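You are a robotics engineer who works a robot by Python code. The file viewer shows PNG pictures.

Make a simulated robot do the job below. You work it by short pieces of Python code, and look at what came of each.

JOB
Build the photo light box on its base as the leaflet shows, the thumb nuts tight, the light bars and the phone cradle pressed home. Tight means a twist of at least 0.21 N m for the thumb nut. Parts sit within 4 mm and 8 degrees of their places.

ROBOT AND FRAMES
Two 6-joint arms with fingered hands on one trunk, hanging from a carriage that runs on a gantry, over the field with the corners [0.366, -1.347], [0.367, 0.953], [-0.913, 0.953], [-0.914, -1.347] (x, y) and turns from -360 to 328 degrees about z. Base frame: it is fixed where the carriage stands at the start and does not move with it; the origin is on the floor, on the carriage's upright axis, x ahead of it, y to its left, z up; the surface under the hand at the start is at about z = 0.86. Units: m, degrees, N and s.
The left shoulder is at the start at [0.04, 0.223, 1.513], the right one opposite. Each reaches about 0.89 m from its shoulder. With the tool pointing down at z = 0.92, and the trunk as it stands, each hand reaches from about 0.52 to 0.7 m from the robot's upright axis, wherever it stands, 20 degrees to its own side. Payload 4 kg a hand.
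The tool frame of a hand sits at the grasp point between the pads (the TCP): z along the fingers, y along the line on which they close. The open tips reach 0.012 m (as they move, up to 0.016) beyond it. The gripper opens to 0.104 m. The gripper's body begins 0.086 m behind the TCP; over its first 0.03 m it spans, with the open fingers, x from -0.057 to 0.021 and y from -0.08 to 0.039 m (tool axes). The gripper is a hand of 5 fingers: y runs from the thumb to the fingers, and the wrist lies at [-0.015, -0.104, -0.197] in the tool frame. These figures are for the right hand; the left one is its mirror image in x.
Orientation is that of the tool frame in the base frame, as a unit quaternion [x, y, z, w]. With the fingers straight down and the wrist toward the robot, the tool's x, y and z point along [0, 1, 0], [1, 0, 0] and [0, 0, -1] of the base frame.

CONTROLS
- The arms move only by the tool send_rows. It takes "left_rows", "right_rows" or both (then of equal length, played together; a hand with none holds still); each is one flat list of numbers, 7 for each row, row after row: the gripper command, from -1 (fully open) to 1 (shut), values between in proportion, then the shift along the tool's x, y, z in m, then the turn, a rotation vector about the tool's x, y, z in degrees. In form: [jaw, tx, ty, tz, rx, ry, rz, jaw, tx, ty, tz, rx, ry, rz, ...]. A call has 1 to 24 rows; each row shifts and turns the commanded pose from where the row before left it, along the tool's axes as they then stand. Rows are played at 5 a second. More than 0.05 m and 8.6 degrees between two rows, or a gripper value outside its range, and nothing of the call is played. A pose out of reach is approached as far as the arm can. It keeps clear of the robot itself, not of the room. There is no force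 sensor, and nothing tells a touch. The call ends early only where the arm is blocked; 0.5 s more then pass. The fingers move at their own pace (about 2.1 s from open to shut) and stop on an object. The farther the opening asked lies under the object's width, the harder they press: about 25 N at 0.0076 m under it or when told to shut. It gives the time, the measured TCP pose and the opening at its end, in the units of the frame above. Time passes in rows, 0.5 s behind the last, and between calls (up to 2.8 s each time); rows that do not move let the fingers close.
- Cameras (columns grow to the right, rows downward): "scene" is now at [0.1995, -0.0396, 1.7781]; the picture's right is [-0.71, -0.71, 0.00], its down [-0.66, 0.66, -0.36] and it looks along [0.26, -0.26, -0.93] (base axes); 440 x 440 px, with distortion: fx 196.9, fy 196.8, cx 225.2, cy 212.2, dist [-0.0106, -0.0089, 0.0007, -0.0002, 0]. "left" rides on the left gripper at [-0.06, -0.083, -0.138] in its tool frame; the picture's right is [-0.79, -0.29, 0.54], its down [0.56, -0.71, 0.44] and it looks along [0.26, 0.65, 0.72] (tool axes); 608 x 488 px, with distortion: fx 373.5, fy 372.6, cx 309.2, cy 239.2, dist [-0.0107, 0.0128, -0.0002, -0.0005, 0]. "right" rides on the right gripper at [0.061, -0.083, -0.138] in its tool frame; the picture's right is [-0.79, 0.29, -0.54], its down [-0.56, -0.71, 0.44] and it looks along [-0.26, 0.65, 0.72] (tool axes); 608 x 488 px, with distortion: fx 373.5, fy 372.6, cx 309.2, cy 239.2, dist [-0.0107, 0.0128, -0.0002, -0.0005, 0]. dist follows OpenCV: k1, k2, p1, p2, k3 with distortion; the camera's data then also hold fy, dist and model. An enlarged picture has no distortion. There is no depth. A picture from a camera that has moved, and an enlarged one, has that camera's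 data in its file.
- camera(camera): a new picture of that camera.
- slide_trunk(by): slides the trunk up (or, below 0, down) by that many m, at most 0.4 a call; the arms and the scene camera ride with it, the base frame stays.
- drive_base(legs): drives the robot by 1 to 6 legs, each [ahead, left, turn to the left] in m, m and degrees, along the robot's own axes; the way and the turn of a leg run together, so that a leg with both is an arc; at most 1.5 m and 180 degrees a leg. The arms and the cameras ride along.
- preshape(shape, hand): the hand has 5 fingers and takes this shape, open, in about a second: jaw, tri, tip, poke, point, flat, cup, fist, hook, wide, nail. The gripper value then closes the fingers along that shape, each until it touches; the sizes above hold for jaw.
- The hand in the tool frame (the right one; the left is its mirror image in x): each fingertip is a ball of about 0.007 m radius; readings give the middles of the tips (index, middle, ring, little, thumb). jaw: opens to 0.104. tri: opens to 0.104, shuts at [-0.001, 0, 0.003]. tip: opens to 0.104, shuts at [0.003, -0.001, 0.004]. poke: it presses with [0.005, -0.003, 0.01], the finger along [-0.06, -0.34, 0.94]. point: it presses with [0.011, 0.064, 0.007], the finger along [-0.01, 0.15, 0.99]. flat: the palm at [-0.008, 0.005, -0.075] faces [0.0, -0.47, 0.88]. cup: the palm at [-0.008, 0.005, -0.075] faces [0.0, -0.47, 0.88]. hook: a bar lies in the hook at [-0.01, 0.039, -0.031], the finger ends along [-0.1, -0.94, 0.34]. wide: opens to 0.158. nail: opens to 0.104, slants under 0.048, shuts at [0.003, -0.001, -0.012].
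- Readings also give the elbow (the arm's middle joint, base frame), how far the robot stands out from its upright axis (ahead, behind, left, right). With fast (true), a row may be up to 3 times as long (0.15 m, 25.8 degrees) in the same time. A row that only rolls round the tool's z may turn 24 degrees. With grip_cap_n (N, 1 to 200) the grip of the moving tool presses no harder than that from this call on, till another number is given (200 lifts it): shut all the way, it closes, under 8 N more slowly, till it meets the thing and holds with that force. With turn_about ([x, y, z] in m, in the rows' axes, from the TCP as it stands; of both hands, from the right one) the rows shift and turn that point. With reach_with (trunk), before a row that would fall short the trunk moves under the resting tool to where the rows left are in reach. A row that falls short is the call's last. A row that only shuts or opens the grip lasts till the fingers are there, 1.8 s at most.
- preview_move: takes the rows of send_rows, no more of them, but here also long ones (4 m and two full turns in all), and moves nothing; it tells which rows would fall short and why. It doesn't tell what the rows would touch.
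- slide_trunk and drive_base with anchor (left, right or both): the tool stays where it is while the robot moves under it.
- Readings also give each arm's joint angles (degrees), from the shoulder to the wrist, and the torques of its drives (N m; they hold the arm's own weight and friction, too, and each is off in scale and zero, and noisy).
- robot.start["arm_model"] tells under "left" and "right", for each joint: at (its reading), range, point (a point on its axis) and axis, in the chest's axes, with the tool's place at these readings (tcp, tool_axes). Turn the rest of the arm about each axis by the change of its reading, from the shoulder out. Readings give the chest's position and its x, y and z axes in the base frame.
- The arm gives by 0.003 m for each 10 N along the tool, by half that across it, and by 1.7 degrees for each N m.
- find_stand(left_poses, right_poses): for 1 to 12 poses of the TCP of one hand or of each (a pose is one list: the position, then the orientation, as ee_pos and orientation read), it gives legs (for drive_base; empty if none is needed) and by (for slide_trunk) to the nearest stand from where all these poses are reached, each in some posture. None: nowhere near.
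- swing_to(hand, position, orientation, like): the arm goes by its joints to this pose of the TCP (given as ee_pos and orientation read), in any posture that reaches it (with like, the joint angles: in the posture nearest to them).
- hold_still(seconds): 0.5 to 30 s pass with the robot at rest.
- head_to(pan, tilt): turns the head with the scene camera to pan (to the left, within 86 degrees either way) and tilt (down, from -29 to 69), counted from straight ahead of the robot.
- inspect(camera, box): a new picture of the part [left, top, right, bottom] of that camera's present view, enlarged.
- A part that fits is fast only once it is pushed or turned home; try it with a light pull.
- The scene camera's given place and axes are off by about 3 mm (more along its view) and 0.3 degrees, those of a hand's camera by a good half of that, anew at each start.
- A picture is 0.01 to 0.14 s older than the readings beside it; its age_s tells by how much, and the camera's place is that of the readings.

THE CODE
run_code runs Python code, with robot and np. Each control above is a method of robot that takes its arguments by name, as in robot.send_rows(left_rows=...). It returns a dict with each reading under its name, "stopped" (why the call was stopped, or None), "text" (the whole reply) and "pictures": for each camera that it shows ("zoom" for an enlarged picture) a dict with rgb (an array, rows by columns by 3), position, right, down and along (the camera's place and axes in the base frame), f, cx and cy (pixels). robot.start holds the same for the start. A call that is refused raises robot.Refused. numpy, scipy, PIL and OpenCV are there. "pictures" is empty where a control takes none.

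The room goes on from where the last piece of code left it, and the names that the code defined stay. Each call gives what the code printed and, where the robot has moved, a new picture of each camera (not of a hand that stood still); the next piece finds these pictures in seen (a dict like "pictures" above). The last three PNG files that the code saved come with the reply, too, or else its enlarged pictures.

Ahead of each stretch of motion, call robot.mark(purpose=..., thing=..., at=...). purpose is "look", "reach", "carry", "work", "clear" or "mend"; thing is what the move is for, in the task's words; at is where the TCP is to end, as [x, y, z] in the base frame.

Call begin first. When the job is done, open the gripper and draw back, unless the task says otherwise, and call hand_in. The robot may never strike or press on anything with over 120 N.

Request:
begin()

```text
The code runs in /workdir/runs/start0.
clock: 0.0
left_ee_pos: [0.5924, 0.4243, 1.1617]
left_orientation: [0.707, 0.707, -0.001, 0.0]
left_opening: 0.1035
left_shape: jaw
left_fingertips: [[-0.0108, 0.058, 0.0033], [0.0102, 0.0593, 0.0045], [0.0313, 0.0588, -0.0001], [0.0547, 0.0553, -0.0186], [-0.0004, -0.0586, 0.0022]]
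left_joint angles: [25.0, 25.1, 0.0, 92.0, 24.9, -79.8, 0.9]
left_joint torques: [23.28, 8.45, -0.59, 9.49, -0.89, 0.68, 0.14]
left_elbow: [0.2, 0.3694, 1.2441]
right_ee_pos: [0.3747, -0.4445, 1.0863]
right_orientation: [0.706, 0.708, 0.0, -0.001]
right_opening: 0.1035
right_shape: jaw
right_fingertips: [[0.0109, 0.0568, 0.0032], [-0.0105, 0.0595, 0.0039], [-0.0309, 0.0592, -0.0001], [-0.0551, 0.0557, -0.0181], [-0.0003, -0.0591, 0.0017]]
right_joint angles: [-39.2, 68.1, 0.0, 120.8, 21.2, -37.9, 50.5]
right_joint torques: [3.07, 7.43, -0.33, 3.49, -1.0, 0.76, -0.01]
right_elbow: [-0.0181, -0.5415, 1.3923]
trunk travel left (down, up): [-0.766, 0.034]
robot x, y, heading: [0.0019, -0.0012, -0.3]
stands out: [0.668, 0.094, 0.487, 0.621]
chest position: [-0.0001, -0.0013, 1.514]
chest axes: [[1.0, 0.0, 0.0], [0.0, 1.0, 0.0], [0.0, 0.0, 1.0]]
head pan, tilt: [-45.0, 68.8]
at 0 s; pictures: scene, right, left
```

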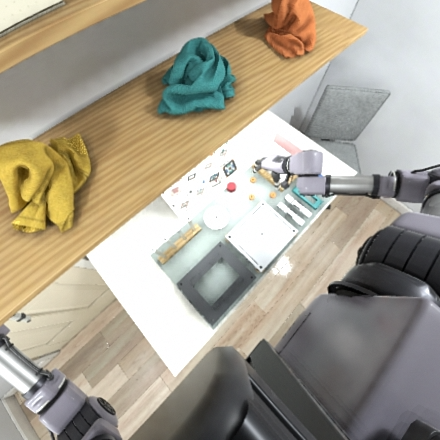

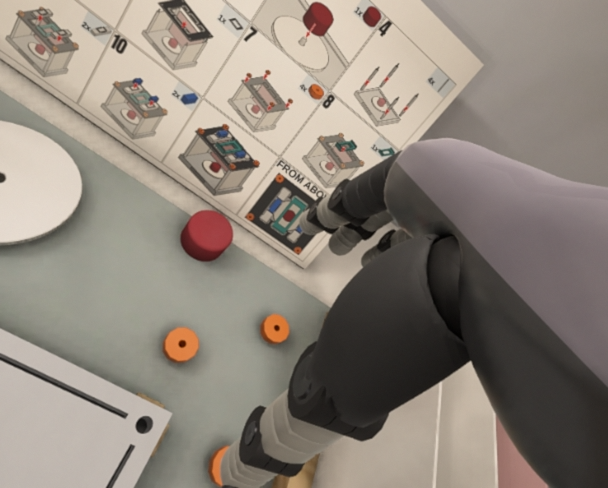

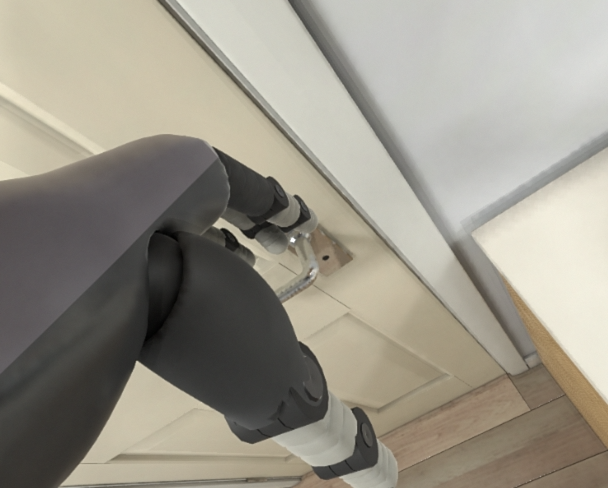

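```python
import json
print({k:(v if k not in('pictures','text') else None) for k,v in robot.start.items()})
for n,p in robot.start['pictures'].items():
    print(n,{k:v for k,v in p.items() if k!='rgb'})
robot.inspect(camera='scene', box=[140,110,360,330])
robot.inspect(camera='scene', box=[160,135,260,235])
robot.inspect(camera='scene', box=[235,130,335,230])
```

```text
{'stopped': None, 'text': None, 'clock': 0.0, 'left_ee_pos': [0.5924, 0.4243, 1.1617], 'left_orientation': [0.707, 0.707, -0.001, 0.0], 'left_opening': 0.1035, 'left_shape': 'jaw', 'left_fingertips': [[-0.0108, 0.058, 0.0033], [0.0102, 0.0593, 0.0045], [0.0313, 0.0588, -0.0001], [0.0547, 0.0553, -0.0186], [-0.0004, -0.0586, 0.0022]], 'left_joint angles': [25.0, 25.1, 0.0, 92.0, 24.9, -79.8, 0.9], 'left_joint torques': [23.28, 8.45, -0.59, 9.49, -0.89, 0.68, 0.14], 'left_elbow': [0.2, 0.3694, 1.2441], 'right_ee_pos': [0.3747, -0.4445, 1.0863], 'right_orientation': [0.706, 0.708, 0.0, -0.001], 'right_opening': 0.1035, 'right_shape': 'jaw', 'right_fingertips': [[0.0109, 0.0568, 0.0032], [-0.0105, 0.0595, 0.0039], [-0.0309, 0.0592, -0.0001], [-0.0551, 0.0557, -0.0181], [-0.0003, -0.0591, 0.0017]], 'right_joint angles': [-39.2, 68.1, 0.0, 120.8, 21.2, -37.9, 50.5], 'right_joint torques': [3.07, 7.43, -0.33, 3.49, -1.0, 0.76, -0.01], 'right_elbow': [-0.0181, -0.5415, 1.3923], 'trunk travel left (down, up)': [-0.766, 0.034], 'robot x, y, heading': [0.0019, -0.0012, -0.3], 'stands out': [0.668, 0.094, 0.487, 0.621], 'chest position': [-0.0001, -0.0013, 1.514], 'chest axes': [[1.0, 0.0, 0.0], [0.0, 1.0, 0.0], [0.0, 0.0, 1.0]], 'head pan, tilt': [-45.0, 68.8], 'pictures': None, 'arm_model': {'left': {'at': [25.01, 25.08, 0.0, 92.0, 24.91, -79.82, 0.86], 'range': [[-66.0, 170.0], [-23.0, 147.0], [0.0, 0.0], [2.0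, 144.0], [-164.0, 164.0], [-115.0, 115.0], [-172.0, 172.0]], 'point': [[0.04, 0.1524, 0.0], [0.04, 0.223, 0.0], [0.0795, 0.2668, -0.0847], [0.1992, 0.3689, -0.2696], [0.2999, 0.3802, -0.2494], [0.4881, 0.4397, -0.1541], [0.5212, 0.4397, -0.198]], 'axis': [[0.0, -1.0, 0.0], [0.9063, 0.0, 0.4227], [0.0, 0.0, 0.0], [0.1792, -0.9057, -0.3842], [-0.8923, 0.0148, -0.4512], [-0.012, -0.9999, -0.0091], [-0.6018, 0.0, 0.7987]], 'slides': [False, False, False, False, False, False, False], 'tcp': [0.5925, 0.4247, -0.3514], 'tool_axes': [[0.0, 1.0, 0.0], [1.0, 0.0, 0.0], [0.0, 0.0, -1.0]]}, 'right': {'at': [-39.22, 68.05, 0.0, 120.79, 21.18, -37.87, 50.45], 'range': [[-66.0, 170.0], [-23.0, 147.0], [0.0, 0.0], [2.0, 144.0], [-164.0, 164.0], [-115.0, 115.0], [-172.0, 172.0]], 'point': [[0.04, -0.1523, 0.0], [0.04, -0.223, 0.0], [0.0156, -0.3187, -0.0299], [-0.0179, -0.5422, -0.1188], [0.0657, -0.5194, -0.1751], [0.2695, -0.4595, -0.2291], [0.3026, -0.4594, -0.273]], 'axis': [[0.0, -1.0, 0.0], [-0.7747, 0.0, 0.6323], [0.0, 0.0, 0.0], [0.5865, -0.3738, 0.7186], [0.7865, 0.4748, -0.395], [0.6168, -0.6364, 0.4632], [0.6016, 0.0015, -0.7988]], 'slides': [False, False, False, False, False, False, False], 'tcp': [0.3739, -0.4442, -0.4264], 'tool_axes': [[-0.0013, 1.0, 0.0009], [1.0, 0.0013, -0.0003], [-0.0003, 0.0009, -1.0]]}}}
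scene {'position': array([ 0.1995, -0.0396,  1.7781]), 'right': array([-0.7077, -0.7066,  0.    ]), 'down': array([-0.6585,  0.6596, -0.3624]), 'along': array([ 0.256 , -0.2564, -0.932 ]), 'f': 196.9, 'cx': 225.2, 'cy': 212.2, 'fy': 196.8, 'dist': array([-0.0106, -0.0089,  0.0007, -0.0002,  0.    ]), 'model': 'radial', 'age_s': 0.093}
right {'position': array([ 0.2895, -0.384 ,  1.2252]), 'right': array([ 0.2911, -0.7883,  0.5422]), 'down': array([-0.7051, -0.5599, -0.4353]), 'along': array([ 0.6467, -0.2555, -0.7187]), 'f': 373.5, 'cx': 309.2, 'cy': 239.2, 'fy': 372.6, 'dist': array([-0.0107,  0.0128, -0.0002, -0.0005,  0.    ]), 'model': 'radial', 'age_s': 0.091}
left {'position': array([0.5099, 0.3638, 1.2989]), 'right': array([-0.2896, -0.7879, -0.5436]), 'down': array([-0.7062,  0.5592, -0.4344]), 'along': array([ 0.6462,  0.258 , -0.7182]), 'f': 373.5, 'cx': 309.2, 'cy': 239.2, 'fy': 372.6, 'dist': array([-0.0107,  0.0128, -0.0002, -0.0005,  0.    ]), 'model': 'radial', 'age_s': 0.073}
at 0 s; pictures: 002_zoom.png, 003_zoom.png, 004_zoom.png
```

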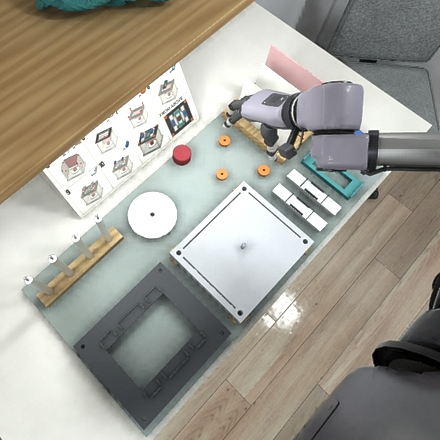

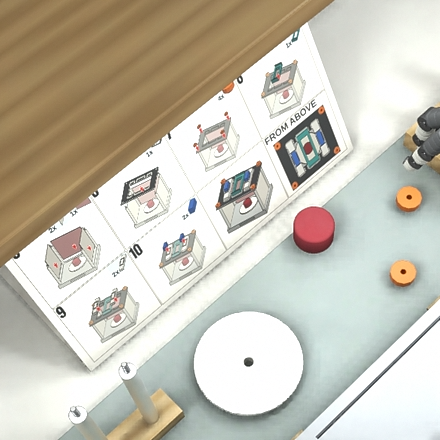

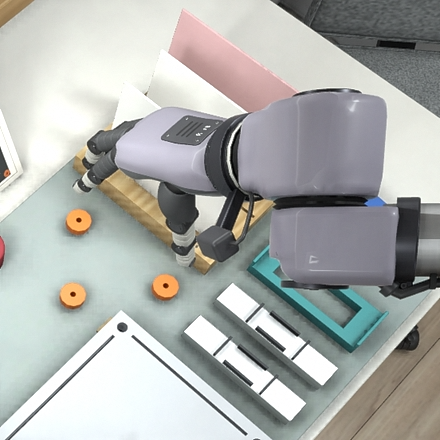

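```python
robot.inspect(camera='right', box=[240,0,490,200])
robot.inspect(camera='right', box=[0,0,250,200])
robot.inspect(camera='right', box=[170,100,370,270])
```

```text
at 0 s; pictures: 005_zoom.png, 006_zoom.png, 007_zoom.png
```

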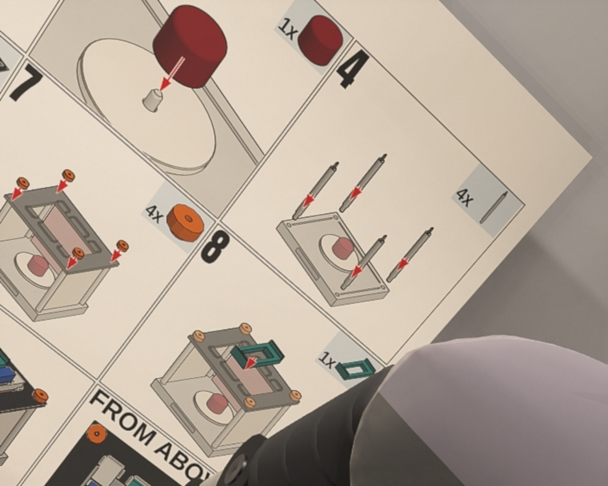

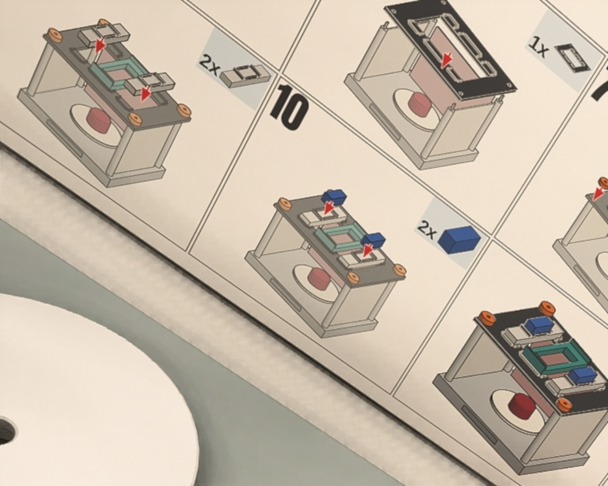

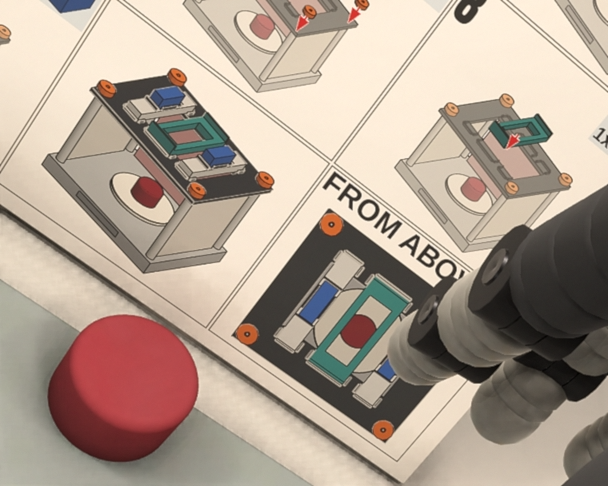

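```python
import cv2, numpy as np
from PIL import Image
from scipy.spatial.transform import Rotation as Rot, Slerp
np.set_printoptions(precision=4,suppress=True,linewidth=160)
def proj(p,P):
    P=np.asarray(P,float); d=P-p['position']
    x=d@p['right']; y=d@p['down']; z=d@p['along']
    x=x/z;y=y/z
    if p.get('dist') is not None:
        k1,k2,p1,p2,k3=p['dist']; r2=x*x+y*y
        f=1+k1*r2+k2*r2*r2+k3*r2**3
        x,y=x*f+2*p1*x*y+p2*(r2+2*x*x), y*f+p1*(r2+2*y*y)+2*p2*x*y
    return np.stack([p['f']*x+p['cx'],p.get('fy',p['f'])*y+p['cy']],-1)
def ray(p,uv):
    uv=np.asarray(uv,float)
    x=(uv[...,0]-p['cx'])/p['f']; y=(uv[...,1]-p['cy'])/p.get('fy',p['f'])
    if p.get('dist') is not None:
        k1,k2,p1,p2,k3=p['dist']; x0,y0=x,y
        for _ in range(10):
            r2=x*x+y*y; f=1+k1*r2+k2*r2*r2+k3*r2**3
            x,y=(x0-(2*p1*x*y+p2*(r2+2*x*x)))/f,(y0-(p1*(r2+2*y*y)+2*p2*x*y))/f
    d=x[...,None]*p['right']+y[...,None]*p['down']+p['along']
    return d/np.linalg.norm(d,axis=-1,keepdims=True)
def onz(p,uv,z):
    d=ray(p,uv); t=(z-p['position'][2])/d[...,2]
    return p['position']+t[...,None]*d
def tri(obs):
    A=np.zeros((3,3));b=np.zeros(3)
    for p,uv in obs:
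        d=ray(p,uv); M=np.eye(3)-np.outer(d,d); A+=M;b+=M@p['position']
    X=np.linalg.solve(A,b)
    return X,[float(np.linalg.norm(np.cross(X-p['position'],ray(p,uv)))) for p,uv in obs]
def ortho(p,z,xr,yr,res=0.001,grid=0.05,name=None):
    # picture: up = +x, left = +y
    xs=np.arange(xr[1],xr[0],-res); ys=np.arange(yr[1],yr[0],-res)
    X,Y=np.meshgrid(xs,ys,indexing='ij')
    uv=proj(p,np.stack([X,Y,np.full_like(X,z)],-1)).astype(np.float32)
    im=cv2.remap(np.ascontiguousarray(p['rgb']),uv[...,0],uv[...,1],cv2.INTER_CUBIC)
    if grid:
        ov=im.copy()
        for x in np.arange(np.ceil(xr[0]/grid)*grid,xr[1],grid):
            r=int(round((xr[1]-x)/res)); cv2.line(ov,(0,r),(im.shape[1],r),(0,0,255),1); cv2.putText(im,'%.3f'%x,(0,r-2),0,0.4,(255,0,0),1)
        for y in np.arange(np.ceil(yr[0]/grid)*grid,yr[1],grid):
            c=int(round((yr[1]-y)/res)); cv2.line(ov,(c,0),(c,im.shape[0]),(0,0,255),1); cv2.putText(im,'%.3f'%y,(c+1,10),0,0.35,(255,0,0),1)
        im=cv2.addWeighted(im,0.8,ov,0.2,0)
    if name: Image.fromarray(im).save(name)
    return im
S0=robot.start['pictures']
z=robot.inspect(camera='scene', box=[140,110,360,330])['pictures']['zoom']
print({k:v for k,v in z.items() if k!='rgb'}, z['rgb'].shape)
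ortho(z,0.86,(0.1,0.8),(-0.85,0.2),0.001,name='o1.png');
for uv in [(0,322),(368,32),(86,256),(176,376),(268,111),(356,148)]:
    print(uv, [onz(S0['scene'],uv,zz) for zz in (0.86,1.3,1.4,1.5)])
```

```text
{'position': array([ 0.1995, -0.0396,  1.7781]), 'right': array([-0.7077, -0.7066,  0.    ]), 'down': array([-0.6585,  0.6596, -0.3624]), 'along': array([ 0.256 , -0.2564, -0.932 ]), 'f': 387.9, 'cx': 169.6, 'cy': 204.4, 'age_s': 0.093} (440, 440, 3)
(0, 322) [array([0.7774, 0.7431, 0.86  ]), array([0.5005, 0.368 , 1.3   ]), array([0.4375, 0.2828, 1.4   ]), array([0.3746, 0.1975, 1.5   ])]
(368, 32) [array([ 0.7461, -2.2537,  0.86  ]), array([ 0.4841, -1.1926,  1.3   ]), array([ 0.4246, -0.9514,  1.4   ]), array([ 0.3651, -0.7103,  1.5   ])]
(86, 256) [array([0.7548, 0.3182, 0.86  ]), array([0.4887, 0.1467, 1.3   ]), array([0.4282, 0.1078, 1.4   ]), array([0.3677, 0.0688, 1.5   ])]
(176, 376) [array([0.1108, 0.3149, 0.86  ]), array([0.1533, 0.145 , 1.3   ]), array([0.163 , 0.1064, 1.4   ]), array([0.1726, 0.0678, 1.5   ])]
(268, 111) [array([ 0.7443, -0.9666,  0.86  ]), array([ 0.4832, -0.5223,  1.3   ]), array([ 0.4238, -0.4214,  1.4   ]), array([ 0.3645, -0.3204,  1.5   ])]
(356, 148) [array([ 0.1977, -1.1106,  0.86  ]), array([ 0.1986, -0.5973,  1.3   ]), array([ 0.1988, -0.4807,  1.4   ]), array([ 0.199, -0.364,  1.5  ])]
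at 0 s; pictures: o1.png
```

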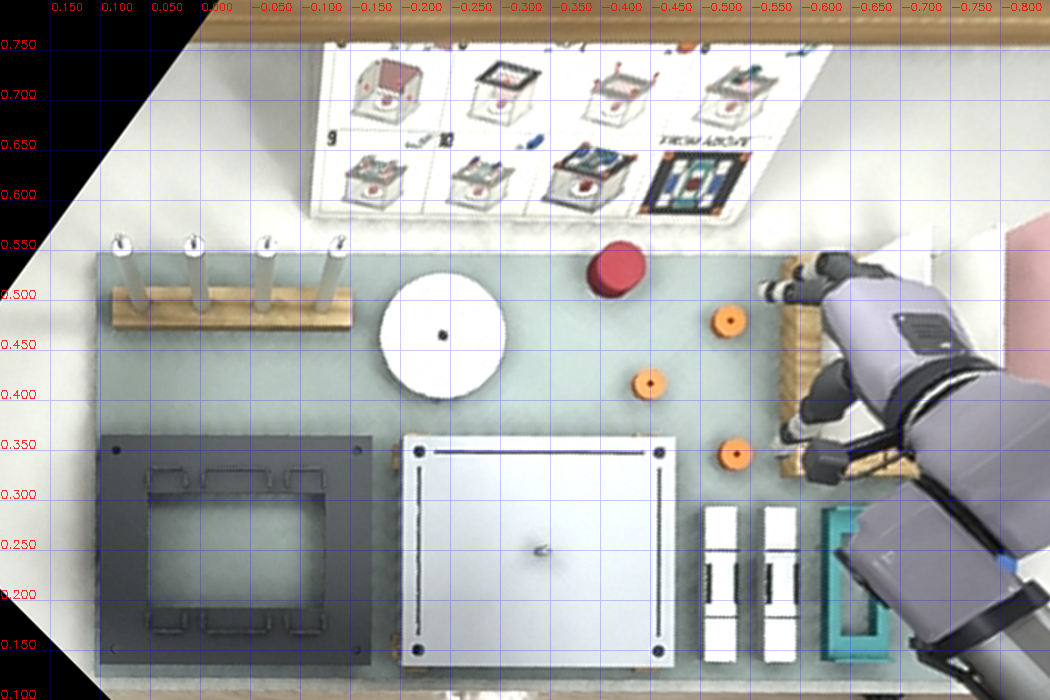

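```python
import time
AM=robot.start['arm_model']
IDX=[0,1,3,4,5,6]
def rodr(a,t):
    K=np.array([[0,-a[2],a[1]],[a[2],0,-a[0]],[-a[1],a[0],0]])
    return np.eye(3)+np.sin(t)*K+(1-np.cos(t))*K@K
class Arm:
    def __init__(s,h):
        m=AM[h]; s.h=h
        s.q0=np.array(m['at'])[IDX]; s.rng=np.array(m['range'])[IDX]
        s.pt=np.array(m['point'])[IDX]; s.ax=np.array(m['axis'])[IDX]; s.ax/=np.linalg.norm(s.ax,axis=1)[:,None]
        s.tcp=np.array(m['tcp']); s.R0=Rot.from_matrix(np.array(m['tool_axes']).T).as_matrix()
    def fk(s,q,full=False):
        R=np.eye(3);t=np.zeros(3);pts=[];axs=[]
        for i in range(6):
            pts.append(R@s.pt[i]+t);axs.append(R@s.ax[i])
            Ri=rodr(s.ax[i],np.radians(q[i]-s.q0[i])); ti=s.pt[i]-Ri@s.pt[i]
            t=R@ti+t; R=R@Ri
        p=R@s.tcp+t; Rt=R@s.R0
        return (p,Rt,np.array(pts),np.array(axs)) if full else (p,Rt)
    def jac(s,q):
        p,R,pts,axs=s.fk(q,True)
        return np.vstack([np.cross(axs,p-pts).T,axs.T])
    def ik(s,p,R,q,it=60):
        q=np.array(q,float)
        for _ in range(it):
            pp,RR,pts,axs=s.fk(q,True)
            e=np.r_[p-pp,0.3*Rot.from_matrix(R@RR.T).as_rotvec()]
            if np.linalg.norm(e)<1e-4: return q,True
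            J=np.vstack([np.cross(axs,pp-pts).T,0.3*axs.T])
            dq=np.linalg.solve(J.T@J+1e-4*np.eye(6),J.T@e)
            n=np.abs(dq).max()
            if n>0.35: dq*=0.35/n
            q=np.clip(q+np.degrees(dq),s.rng[:,0],s.rng[:,1])
        return q,False
ARM={h:Arm(h) for h in('left','right')}
RD=np.array([[0,1,0],[1,0,0],[0,0,-1.]]).T
def Rz(d): return Rot.from_euler('z',d,degrees=True).as_matrix()
def Ry(d): return Rot.from_euler('y',d,degrees=True).as_matrix()
def Rx(d): return Rot.from_euler('x',d,degrees=True).as_matrix()
def down(yaw): return Rz(yaw)@RD
A=ARM['right']
def yawrange(A,p,y0=20,q=None):
    q0,ok=A.ik(p,down(y0),[10,30,90,0,-60,0] if q is None else q)
    if not ok: return None
    out=[]
    for sg in(-1,1):
        q=q0;y=y0
        while abs(y-y0)<270:
            q2,ok=A.ik(p,down(y+sg*5),q,25)
            if not ok or np.abs(q2-q).max()>25: break
            q=q2;y+=sg*5
        out.append(y)
    return out
for dz in(-0.62,-0.52,-0.42,-0.32):
    print('dz',dz)
    for x in(0.3,0.4,0.5,0.6,0.7):
        print(x,[yawrange(A,np.array([x,y,dz])) for y in(-0.45,-0.3,-0.15,0,0.15)])
```

```text
dz -0.62
0.3 [[-180, 160], [-165, 145], [0, 175], None, None]
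0.4 [[-175, 100], [-170, 170], [-30, 180], None, None]
0.5 [[-110, 50], [-120, 90], [-100, 110], None, None]
0.6 [None, [-60, 35], [-45, 50], [0, 35], None]
0.7 [None, None, None, None, None]
dz -0.52
0.3 [[-125, 130], [-130, 120], None, None, None]
0.4 [[-140, 120], [-130, 115], [10, 110], None, None]
0.5 [[-150, 90], [-170, 170], [-15, 185], None, None]
0.6 [[-95, 40], [-100, 75], [-85, 90], None, None]
0.7 [None, None, [-25, 30], None, None]
dz -0.42
0.3 [None, [-110, 120], None, None, None]
0.4 [[-105, 110], [-110, 105], None, None, None]
0.5 [[-125, 100], [-115, 100], [10, 95], None, None]
0.6 [[-120, 65], [-130, 100], [-30, 115], None, None]
0.7 [None, [-70, 45], [-60, 60], [20, 50], None]
dz -0.32
0.3 [None, None, None, None, None]
0.4 [None, [-90, 100], None, None, None]
0.5 [[-90, 85], [-90, 85], [20, 65], None, None]
0.6 [[-135, 80], [-105, 90], [-10, 95], None, None]
0.7 [[-80, 30], [-85, 60], [-75, 75], None, None]
at 0 s; pictures: none, as the robot has not moved
```

```python
SZ={'scene':(440,440),'left':(608,488),'right':(608,488)}
def mosaic(cam,box,zoom=6):
    W,H=SZ[cam]; bw,bh=W/zoom,H/zoom
    l,t,r,b=box
    nx=max(1,int(np.ceil((r-l-bw)/(bw*0.92)))+1); ny=max(1,int(np.ceil((b-t-bh)/(bh*0.92)))+1)
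    tiles=[]
    for y in np.linspace(t,max(t,b-bh),ny):
        for x in np.linspace(l,max(l,r-bw),nx):
            x=min(max(x,0),W-bw-1);yy=min(max(y,0),H-bh-1)
            tiles.append(robot.inspect(camera=cam,box=[int(x),int(yy),int(x)+int(np.ceil(bw)),int(yy)+int(np.ceil(bh))])['pictures']['zoom'])
    f=float(np.median([q['f'] for q in tiles]))
    x0=min(-q['cx']/q['f'] for q in tiles); y0=min(-q['cy']/q['f'] for q in tiles)
    x1=max((q['rgb'].shape[1]-q['cx'])/q['f'] for q in tiles); y1=max((q['rgb'].shape[0]-q['cy'])/q['f'] for q in tiles)
    Wd,Hd=int((x1-x0)*f),int((y1-y0)*f)
    acc=np.zeros((Hd,Wd,3),np.float32); wt=np.zeros((Hd,Wd),np.float32)
    for q in tiles:
        s=f/q['f']; M=np.array([[s,0,-q['cx']*s-x0*f],[0,s,-q['cy']*s-y0*f]])
        h,w=q['rgb'].shape[:2]
        m=np.minimum.outer(np.minimum(np.arange(h),np.arange(h)[::-1]),np.minimum(np.arange(w),np.arange(w)[::-1])).astype(np.float32)
        m=np.clip(m-1,0,20)
        mw=cv2.warpAffine(m,M,(Wd,Hd)); acc+=cv2.warpAffine(q['rgb'].astype(np.float32),M,(Wd,Hd),flags=cv2.INTER_CUBIC)*mw[...,None]; wt+=mw
    out={k:tiles[0][k] for k in('position','right','down','along')}
    out.update(rgb=np.clip(acc/np.maximum(wt,1e-6)[...,None],0,255).astype(np.uint8),f=f,cx=-x0*f,cy=-y0*f)
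    return out
def save(p,name,box=None,scale=1,grid=0):
    im=p['rgb'] if isinstance(p,dict) else p
    l=t=0
    if box is not None:
        l,t,r,b=[int(v) for v in box]; l=max(l,0);t=max(t,0); im=im[t:b,l:r]
    if scale!=1: im=cv2.resize(im,None,fx=scale,fy=scale,interpolation=cv2.INTER_CUBIC if scale>1 else cv2.INTER_AREA)
    im=np.ascontiguousarray(im).copy()
    if grid:
        for x in range(int(np.ceil(l/grid)*grid),int(l+im.shape[1]/scale),grid):
            c=int((x-l+0.5)*scale); cv2.line(im,(c,0),(c,8),(255,0,0),1); cv2.putText(im,str(x),(c+2,18),0,0.4,(255,0,0),1)
        for y in range(int(np.ceil(t/grid)*grid),int(t+im.shape[0]/scale),grid):
            c=int((y-t+0.5)*scale); cv2.line(im,(0,c),(8,c),(255,0,0),1); cv2.putText(im,str(y),(10,c+4),0,0.4,(255,0,0),1)
    Image.fromarray(im).save(name)
t0=time.time()
M0=mosaic('scene',[145,120,345,330]); print(time.time()-t0,M0['rgb'].shape,M0['f'])
R0=mosaic('right',[0,0,490,488],3); print(time.time()-t0,R0['rgb'].shape)
save(M0,'m0.png'); save(R0,'r0.png')
```

```text
6.506539821624756 (1253, 1191, 3) 1160.3
15.191537141799927 (1452, 1461, 3)
at 0 s; pictures: m0.png, r0.png
```

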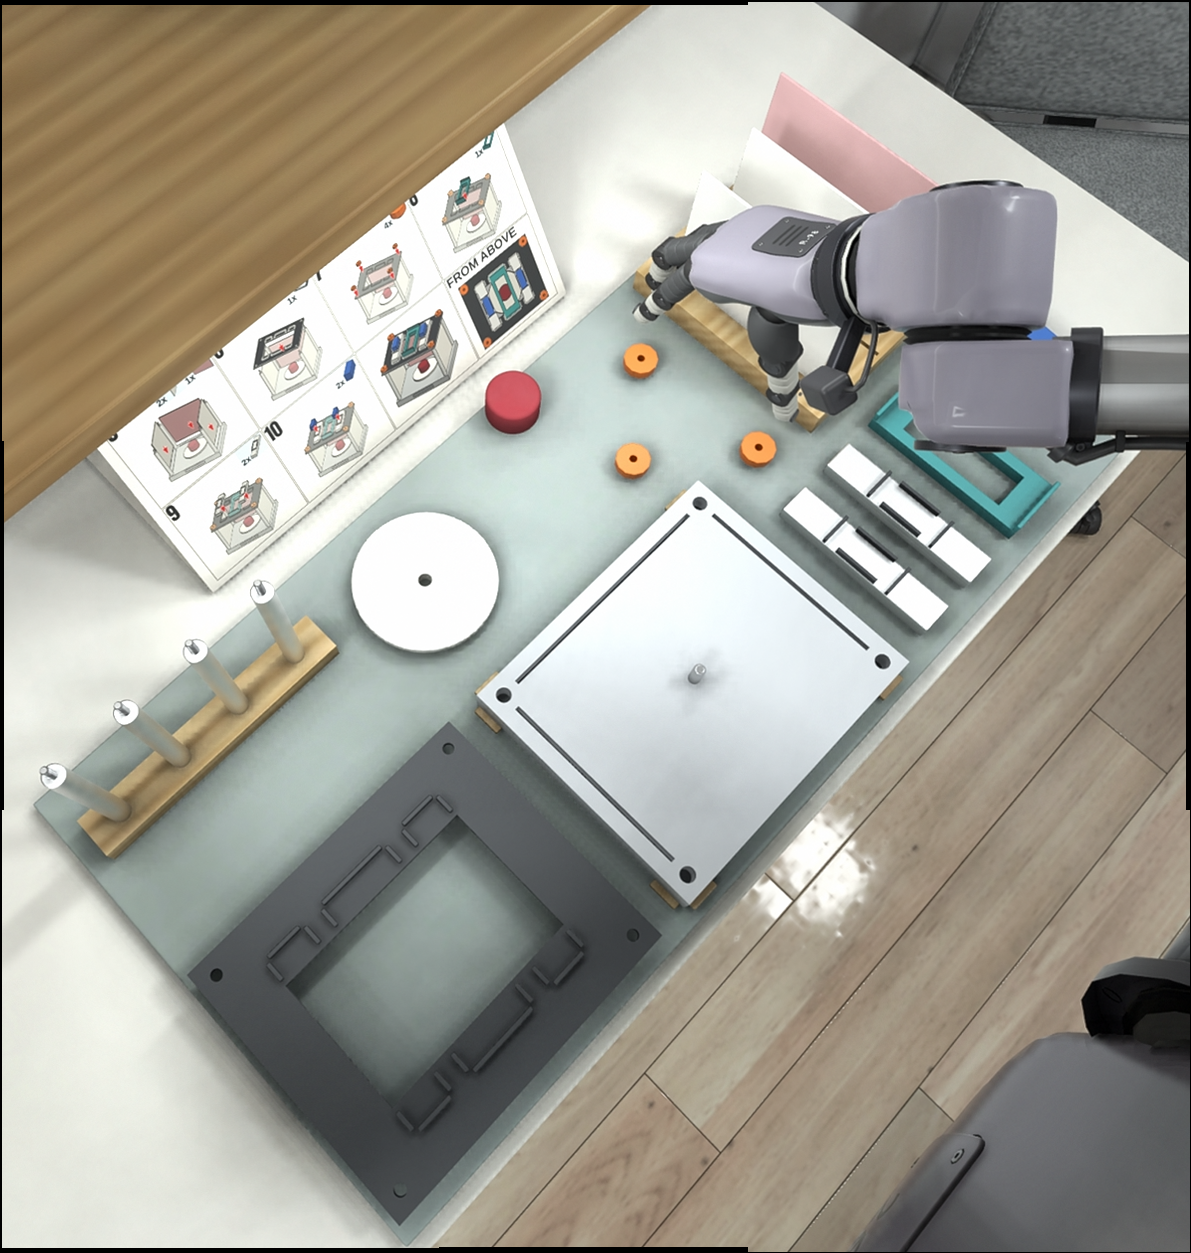

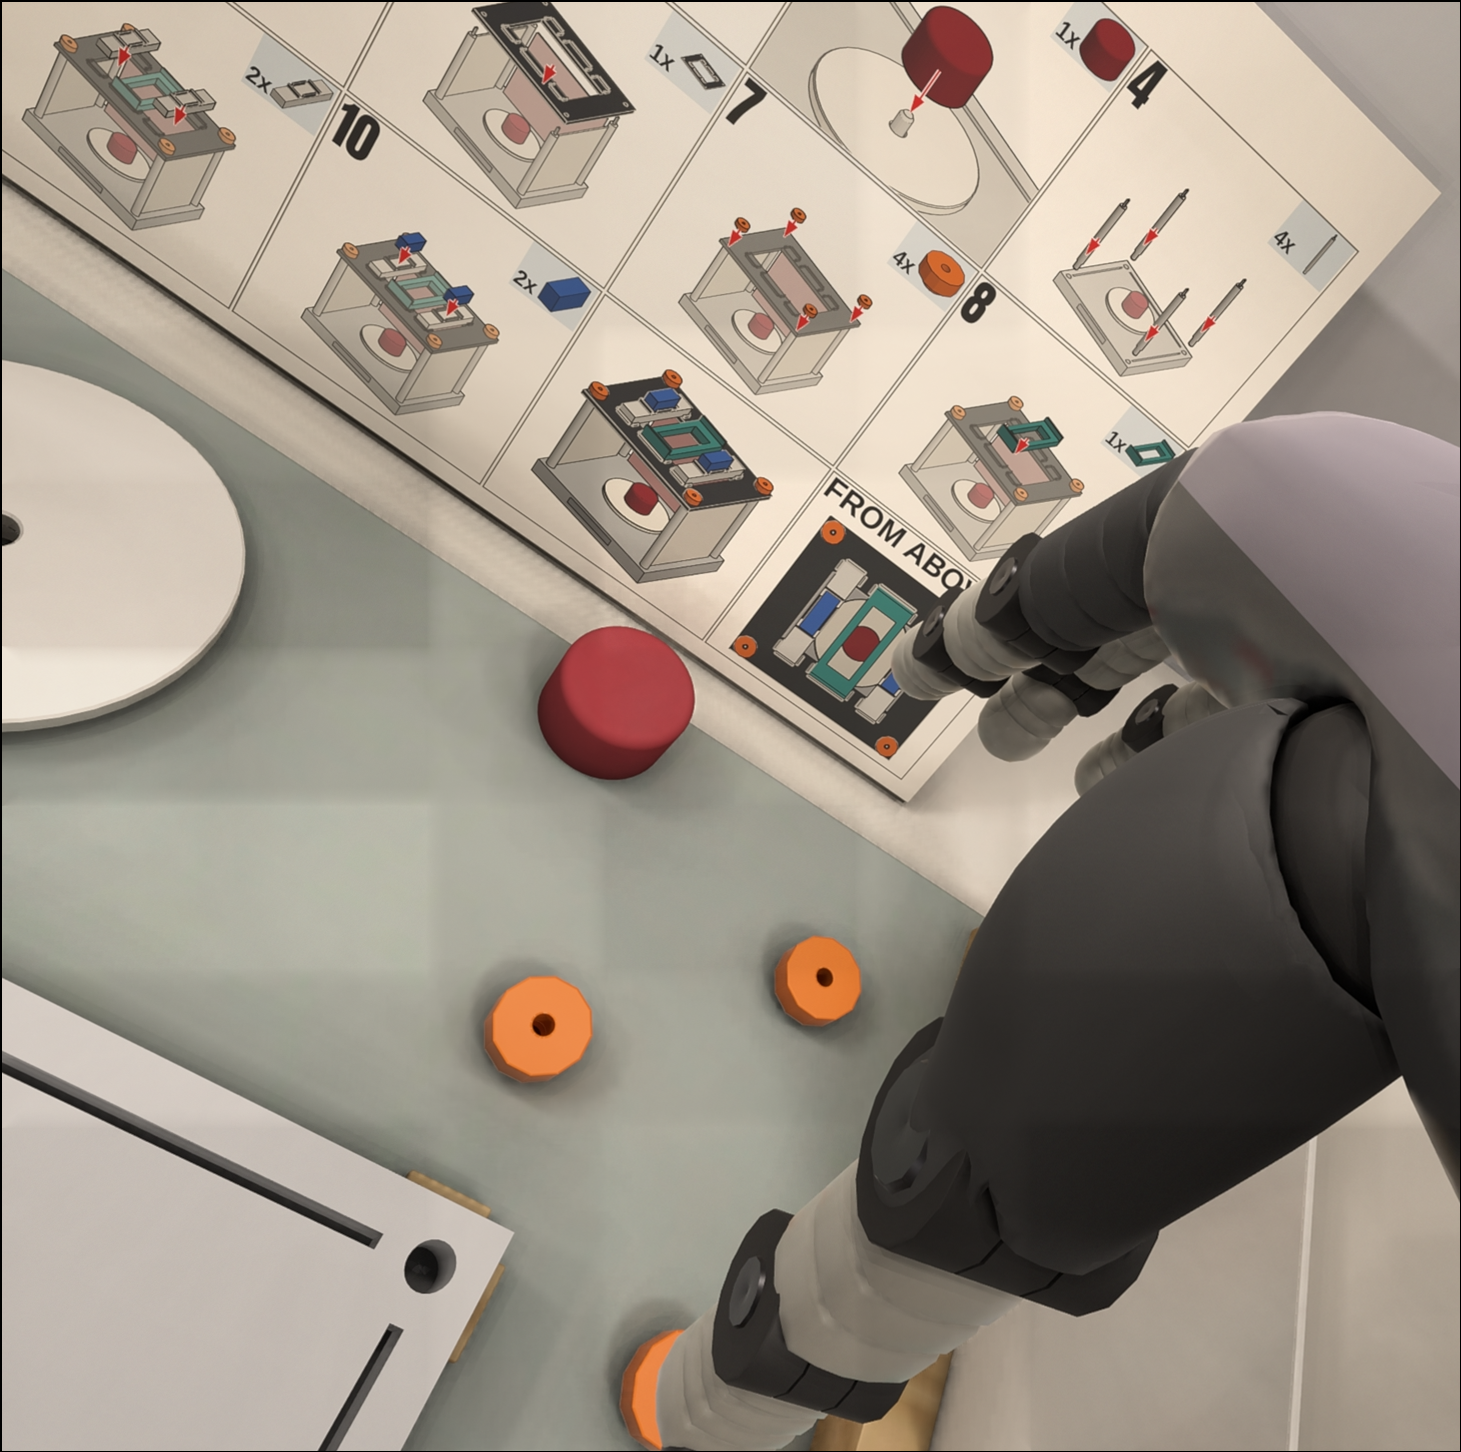

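```python
for n,a,b in [('hole',(700,503),(430,1266)),('nut1',(633,459),(543,1024)),('nut2',(641,358),(824,977)),('tt',(425,579),(0,528)),('red',(513,394),(627,688)),('corner',(698,481),(514,1234)),('leaf',(565,297),(908,801))]:
    print(n,*tri([(M0,a),(R0,b)]))
for n,a in [('pink',(782,73)),('w2',(755,128)),('w1',(702,173))]:
    print(n,[onz(M0,a,zz) for zz in(0.98,1.0,1.02,1.05)])
print([onz(M0,a,0.86) for a in [(35,803),(408,1245),(812,430),(635,275)]])
```

```text
hole [ 0.3347 -0.4323  0.9193] [0.0018680926241659104, 0.0018680926241659442]
nut1 [ 0.4032 -0.4306  0.9   ] [0.0026822386085916046, 0.002682238608591436]
nut2 [ 0.4661 -0.5096  0.8921] [0.003531478779039549, 0.0035314787790395445]
tt [ 0.4514 -0.235   0.8927] [0.003103584424719073, 0.0031035844247189327]
red [ 0.5145 -0.3995  0.9045] [0.004624260438179815, 0.004624260438179732]
corner [ 0.3492 -0.4475  0.9154] [0.00200155878163561, 0.0020015587816357466]
leaf [ 0.5676 -0.5227  0.8675] [0.0017877370522525686, 0.0017877370522524979]
pink [array([ 0.5466, -0.7672,  0.98  ]), array([ 0.5379, -0.7489,  1.    ]), array([ 0.5292, -0.7307,  1.02  ]), array([ 0.5161, -0.7033,  1.05  ])]
w2 [array([ 0.5244, -0.7039,  0.98  ]), array([ 0.5163, -0.6873,  1.    ]), array([ 0.5081, -0.6707,  1.02  ]), array([ 0.4959, -0.6457,  1.05  ])]
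w1 [array([ 0.5254, -0.6358,  0.98  ]), array([ 0.5173, -0.6208,  1.    ]), array([ 0.5091, -0.6059,  1.02  ]), array([ 0.4969, -0.5835,  1.05  ])]
[array([0.5462, 0.1022, 0.86  ]), array([0.1223, 0.1044, 0.86  ]), array([ 0.3222, -0.5827,  0.86  ]), array([ 0.5419, -0.5924,  0.86  ])]
at 0 s; pictures: none, as the robot has not moved
```

```python
robot.mark(purpose='reach',thing='turntable',at=[0.225,-0.695,1.086])
r=robot.drive_base(legs=[[-0.15,-0.25,0]]); print(r['text'])
r=robot.head_to(pan=-10,tilt=55); print(r['text'])
```

```text
clock: 3.0
left_ee_pos: [0.5774, 0.4, 1.1605]
left_orientation: [0.707, 0.707, -0.001, 0.0]
left_opening: 0.1035
left_shape: jaw
left_fingertips: [[-0.0108, 0.058, 0.0033], [0.0102, 0.0593, 0.0045], [0.0313, 0.0588, -0.0001], [0.0547, 0.0553, -0.0186], [-0.0004, -0.0586, 0.0022]]
left_joint angles: [25.0, 25.1, 0.0, 92.0, 24.9, -79.8, 0.9]
left_joint torques: [23.49, 8.21, -0.42, 9.22, -0.9, 0.78, 0.19]
left_elbow: [0.1856, 0.3437, 1.2455]
right_ee_pos: [0.359, -0.4685, 1.0853]
right_orientation: [0.706, 0.708, 0.0, -0.001]
right_opening: 0.1035
right_shape: jaw
right_fingertips: [[0.0109, 0.0568, 0.0032], [-0.0105, 0.0595, 0.0039], [-0.0309, 0.0592, -0.0001], [-0.0551, 0.0557, -0.0181], [-0.0003, -0.0591, 0.0017]]
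right_joint angles: [-39.2, 68.1, 0.0, 120.8, 21.2, -37.9, 50.4]
right_joint torques: [3.03, 7.56, -0.38, 3.79, -0.99, 0.71, 0.03]
right_elbow: [-0.0342, -0.5682, 1.3942]
trunk travel left (down, up): [-0.766, 0.034]
robot x, y, heading: [-0.0126, -0.0259, 0.2]
stands out: [0.668, 0.094, 0.487, 0.621]
chest position: [-0.0154, -0.0248, 1.5115]
chest axes: [[1.0, 0.0, 0.0], [0.0, 1.0, 0.0], [0.0, 0.0, 1.0]]
head pan, tilt: [-45.0, 68.8]
stopped in leg 1: the robot was blocked (the scanner: something stands in an arm's way); the commanded pose is now the measured one
clock: 4.4
left_ee_pos: [0.5774, 0.4, 1.1604]
left_orientation: [0.707, 0.707, -0.001, 0.0]
left_opening: 0.1035
left_shape: jaw
left_fingertips: [[-0.0108, 0.058, 0.0033], [0.0102, 0.0593, 0.0045], [0.0313, 0.0588, -0.0001], [0.0547, 0.0553, -0.0186], [-0.0004, -0.0586, 0.0022]]
left_joint angles: [25.0, 25.1, 0.0, 92.0, 24.9, -79.8, 0.9]
left_joint torques: [23.16, 8.7, -0.56, 9.53, -0.89, 0.71, 0.2]
left_elbow: [0.1856, 0.3437, 1.2455]
right_ee_pos: [0.359, -0.4686, 1.0852]
right_orientation: [0.706, 0.708, 0.0, -0.001]
right_opening: 0.1035
right_shape: jaw
right_fingertips: [[0.0109, 0.0568, 0.0032], [-0.0105, 0.0595, 0.0039], [-0.0309, 0.0592, -0.0001], [-0.0551, 0.0557, -0.0181], [-0.0003, -0.0591, 0.0017]]
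right_joint angles: [-39.2, 68.1, 0.0, 120.8, 21.2, -37.9, 50.5]
right_joint torques: [3.01, 7.47, -0.42, 3.67, -0.97, 0.76, 0.06]
right_elbow: [-0.0342, -0.5682, 1.3942]
trunk travel left (down, up): [-0.766, 0.034]
robot x, y, heading: [-0.0126, -0.0259, 0.2]
stands out: [0.668, 0.094, 0.487, 0.621]
chest position: [-0.0154, -0.0248, 1.5115]
chest axes: [[1.0, 0.0, 0.0], [0.0, 1.0, 0.0], [0.0, 0.0, 1.0]]
head pan, tilt: [-10.1, 55.0]
at 4 s; pictures: scene, right, left
```

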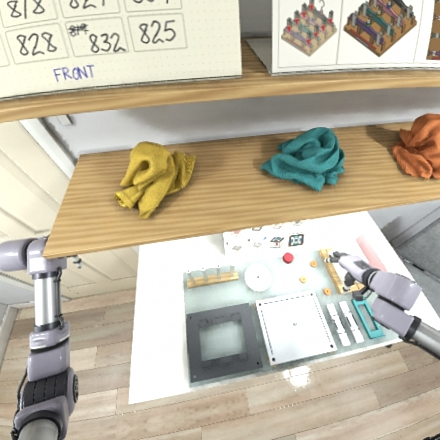

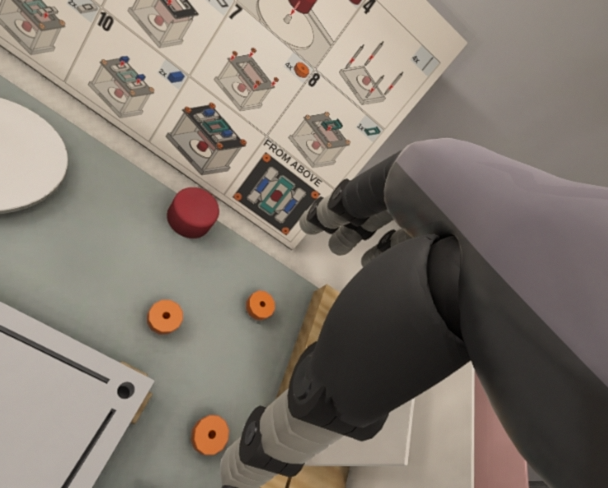

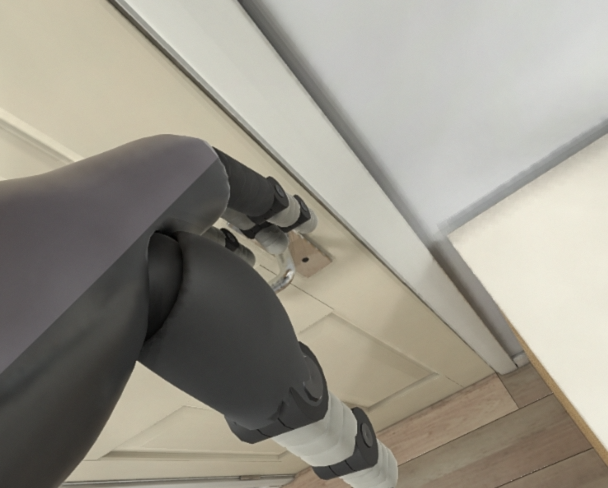

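```python
S1=seen['scene']; print({k:v for k,v in S1.items() if k!='rgb'})
for zz in (1.3,1.35,1.4,1.45):
    print(zz,[onz(S1,uv,zz) for uv in [(45,253),(79,155),(440,196),(440,122)]])
print('wall foot',onz(S1,(139,246),0.86), onz(seen['left'],(449,235),0.86), onz(seen['left'],(600,140),0.86))
z=robot.inspect(camera='scene', box=[0,200,110,310])
z2=robot.inspect(camera='scene', box=[300,220,420,340])
print(tri([(S0['scene'],(165,113)),(S1,(263,169))]))
```

```text
{'position': array([ 0.2161, -0.0376,  1.7935]), 'right': array([-0.1753, -0.9845,  0.    ]), 'down': array([-0.8063,  0.1436, -0.5738]), 'along': array([ 0.5649, -0.1006, -0.819 ]), 'f': 196.9, 'cx': 225.2, 'cy': 212.2, 'fy': 196.8, 'dist': array([-0.0106, -0.0089,  0.0007, -0.0002,  0.    ]), 'model': 'radial', 'age_s': 0.088}
1.3 [array([0.5095, 0.4064, 1.3   ]), array([0.9249, 0.4148, 1.3   ]), array([ 0.4963, -0.8187,  1.3   ]), array([ 0.896 , -1.2012,  1.3   ])]
1.35 [array([0.4798, 0.3614, 1.35  ]), array([0.853 , 0.3689, 1.35  ]), array([ 0.4679, -0.7395,  1.35  ]), array([ 0.8271, -1.0833,  1.35  ])]
1.4 [array([0.45  , 0.3164, 1.4   ]), array([0.7812, 0.3231, 1.4   ]), array([ 0.4395, -0.6604,  1.4   ]), array([ 0.7582, -0.9654,  1.4   ])]
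1.45 [array([0.4203, 0.2715, 1.45  ]), array([0.7094, 0.2773, 1.45  ]), array([ 0.4111, -0.5813,  1.45  ]), array([ 0.6893, -0.8475,  1.45  ])]
wall foot [0.7279 0.3246 0.86  ] [0.7567 0.3194 0.86  ] [0.7559 0.1236 0.86  ]
(array([ 0.6562, -0.2441,  1.3589]), [0.006351524193339985, 0.006351524193339959])
at 4 s; pictures: 036_zoom.png, 037_zoom.png
```

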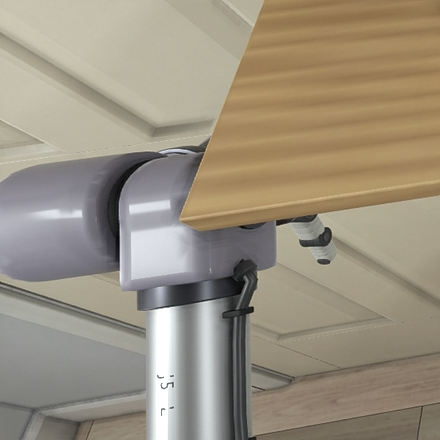

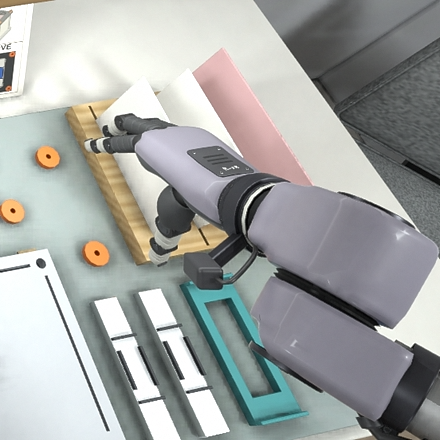

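```python
M1=mosaic('scene',[175,225,405,392])
robot.mark(purpose='reach',thing='turntable',at=[0.21,-0.69,1.086])
r=robot.drive_base(legs=[[-0.15,0,0],[0,-0.225,0]]); print(r['text'])
```

```text
clock: 7.3
left_ee_pos: [0.428, 0.1741, 1.1612]
left_orientation: [0.708, 0.706, -0.001, 0.0]
left_opening: 0.1037
left_shape: jaw
left_fingertips: [[-0.0108, 0.058, 0.0033], [0.0102, 0.0593, 0.0045], [0.0313, 0.0588, -0.0001], [0.0547, 0.0553, -0.0186], [-0.0004, -0.0586, 0.0022]]
left_joint angles: [25.0, 25.1, 0.0, 92.0, 24.9, -79.8, 0.9]
left_joint torques: [23.28, 8.78, -0.63, 9.52, -0.92, 0.73, 0.2]
left_elbow: [0.0348, 0.1217, 1.2456]
right_ee_pos: [0.2074, -0.6935, 1.0864]
right_orientation: [0.707, 0.707, 0.0, -0.001]
right_opening: 0.1037
right_shape: jaw
right_fingertips: [[0.0109, 0.0568, 0.0032], [-0.0105, 0.0595, 0.0039], [-0.0309, 0.0592, -0.0001], [-0.0551, 0.0557, -0.0181], [-0.0003, -0.0591, 0.0017]]
right_joint angles: [-39.2, 68.1, 0.0, 120.8, 21.2, -37.9, 50.5]
right_joint torques: [3.52, 7.44, -0.31, 3.54, -1.05, 0.72, 0.06]
right_elbow: [-0.1845, -0.7929, 1.392]
trunk travel left (down, up): [-0.766, 0.034]
robot x, y, heading: [-0.1644, -0.2515, -0.2]
stands out: [0.668, 0.094, 0.487, 0.621]
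chest position: [-0.1661, -0.2494, 1.5131]
chest axes: [[1.0, -0.0016, 0.0], [0.0016, 1.0, -0.0001], [0.0, 0.0001, 1.0]]
head pan, tilt: [-10.1, 55.0]
at 7 s; pictures: scene, right, left, 047_zoom.png, 048_zoom.png, 049_zoom.png
```

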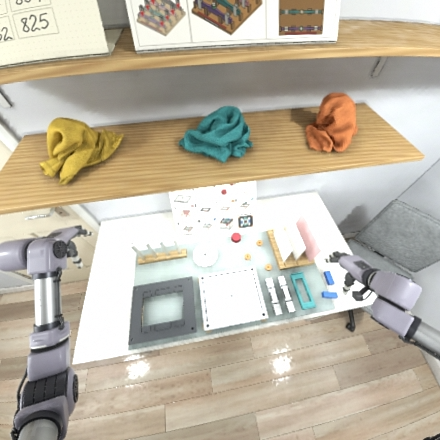

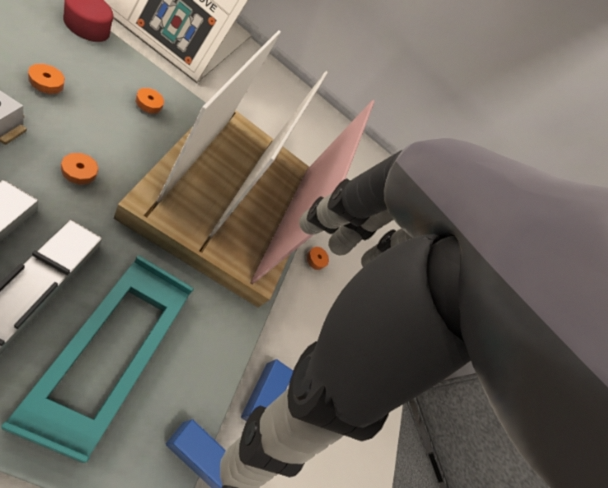

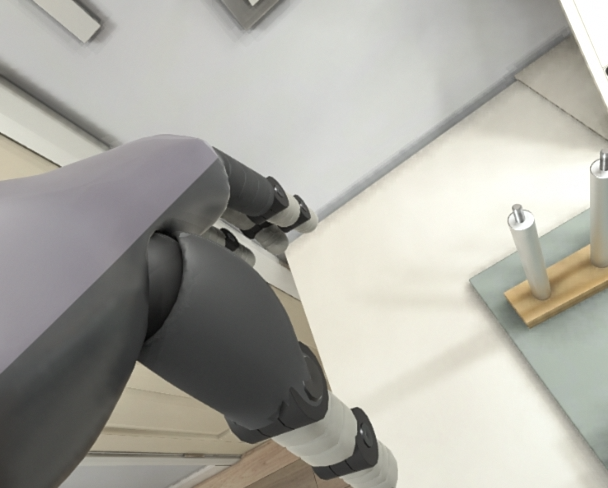

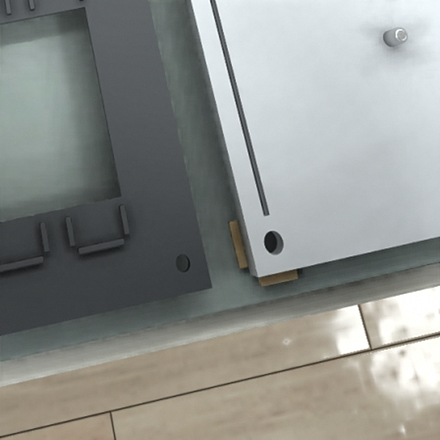

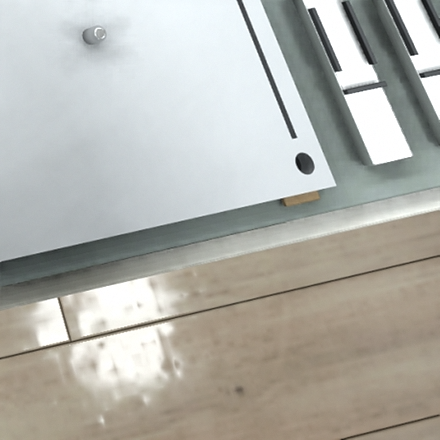

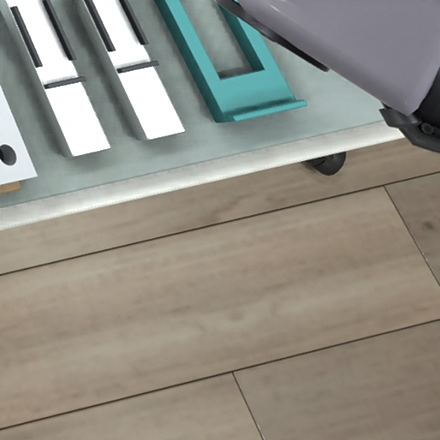

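```python
S2=seen
M2=mosaic('scene',[120,178,350,352])
R2=mosaic('right',[0,0,420,488],3)
L2=mosaic('left',[440,120,608,360],4)
save(M2,'m2.png',grid=100); save(M2,'m2l.png',box=(270,0,850,340),scale=2.4); save(R2,'r2.png',grid=100)
```

```text
at 7 s; pictures: m2.png, m2l.png, r2.png
```

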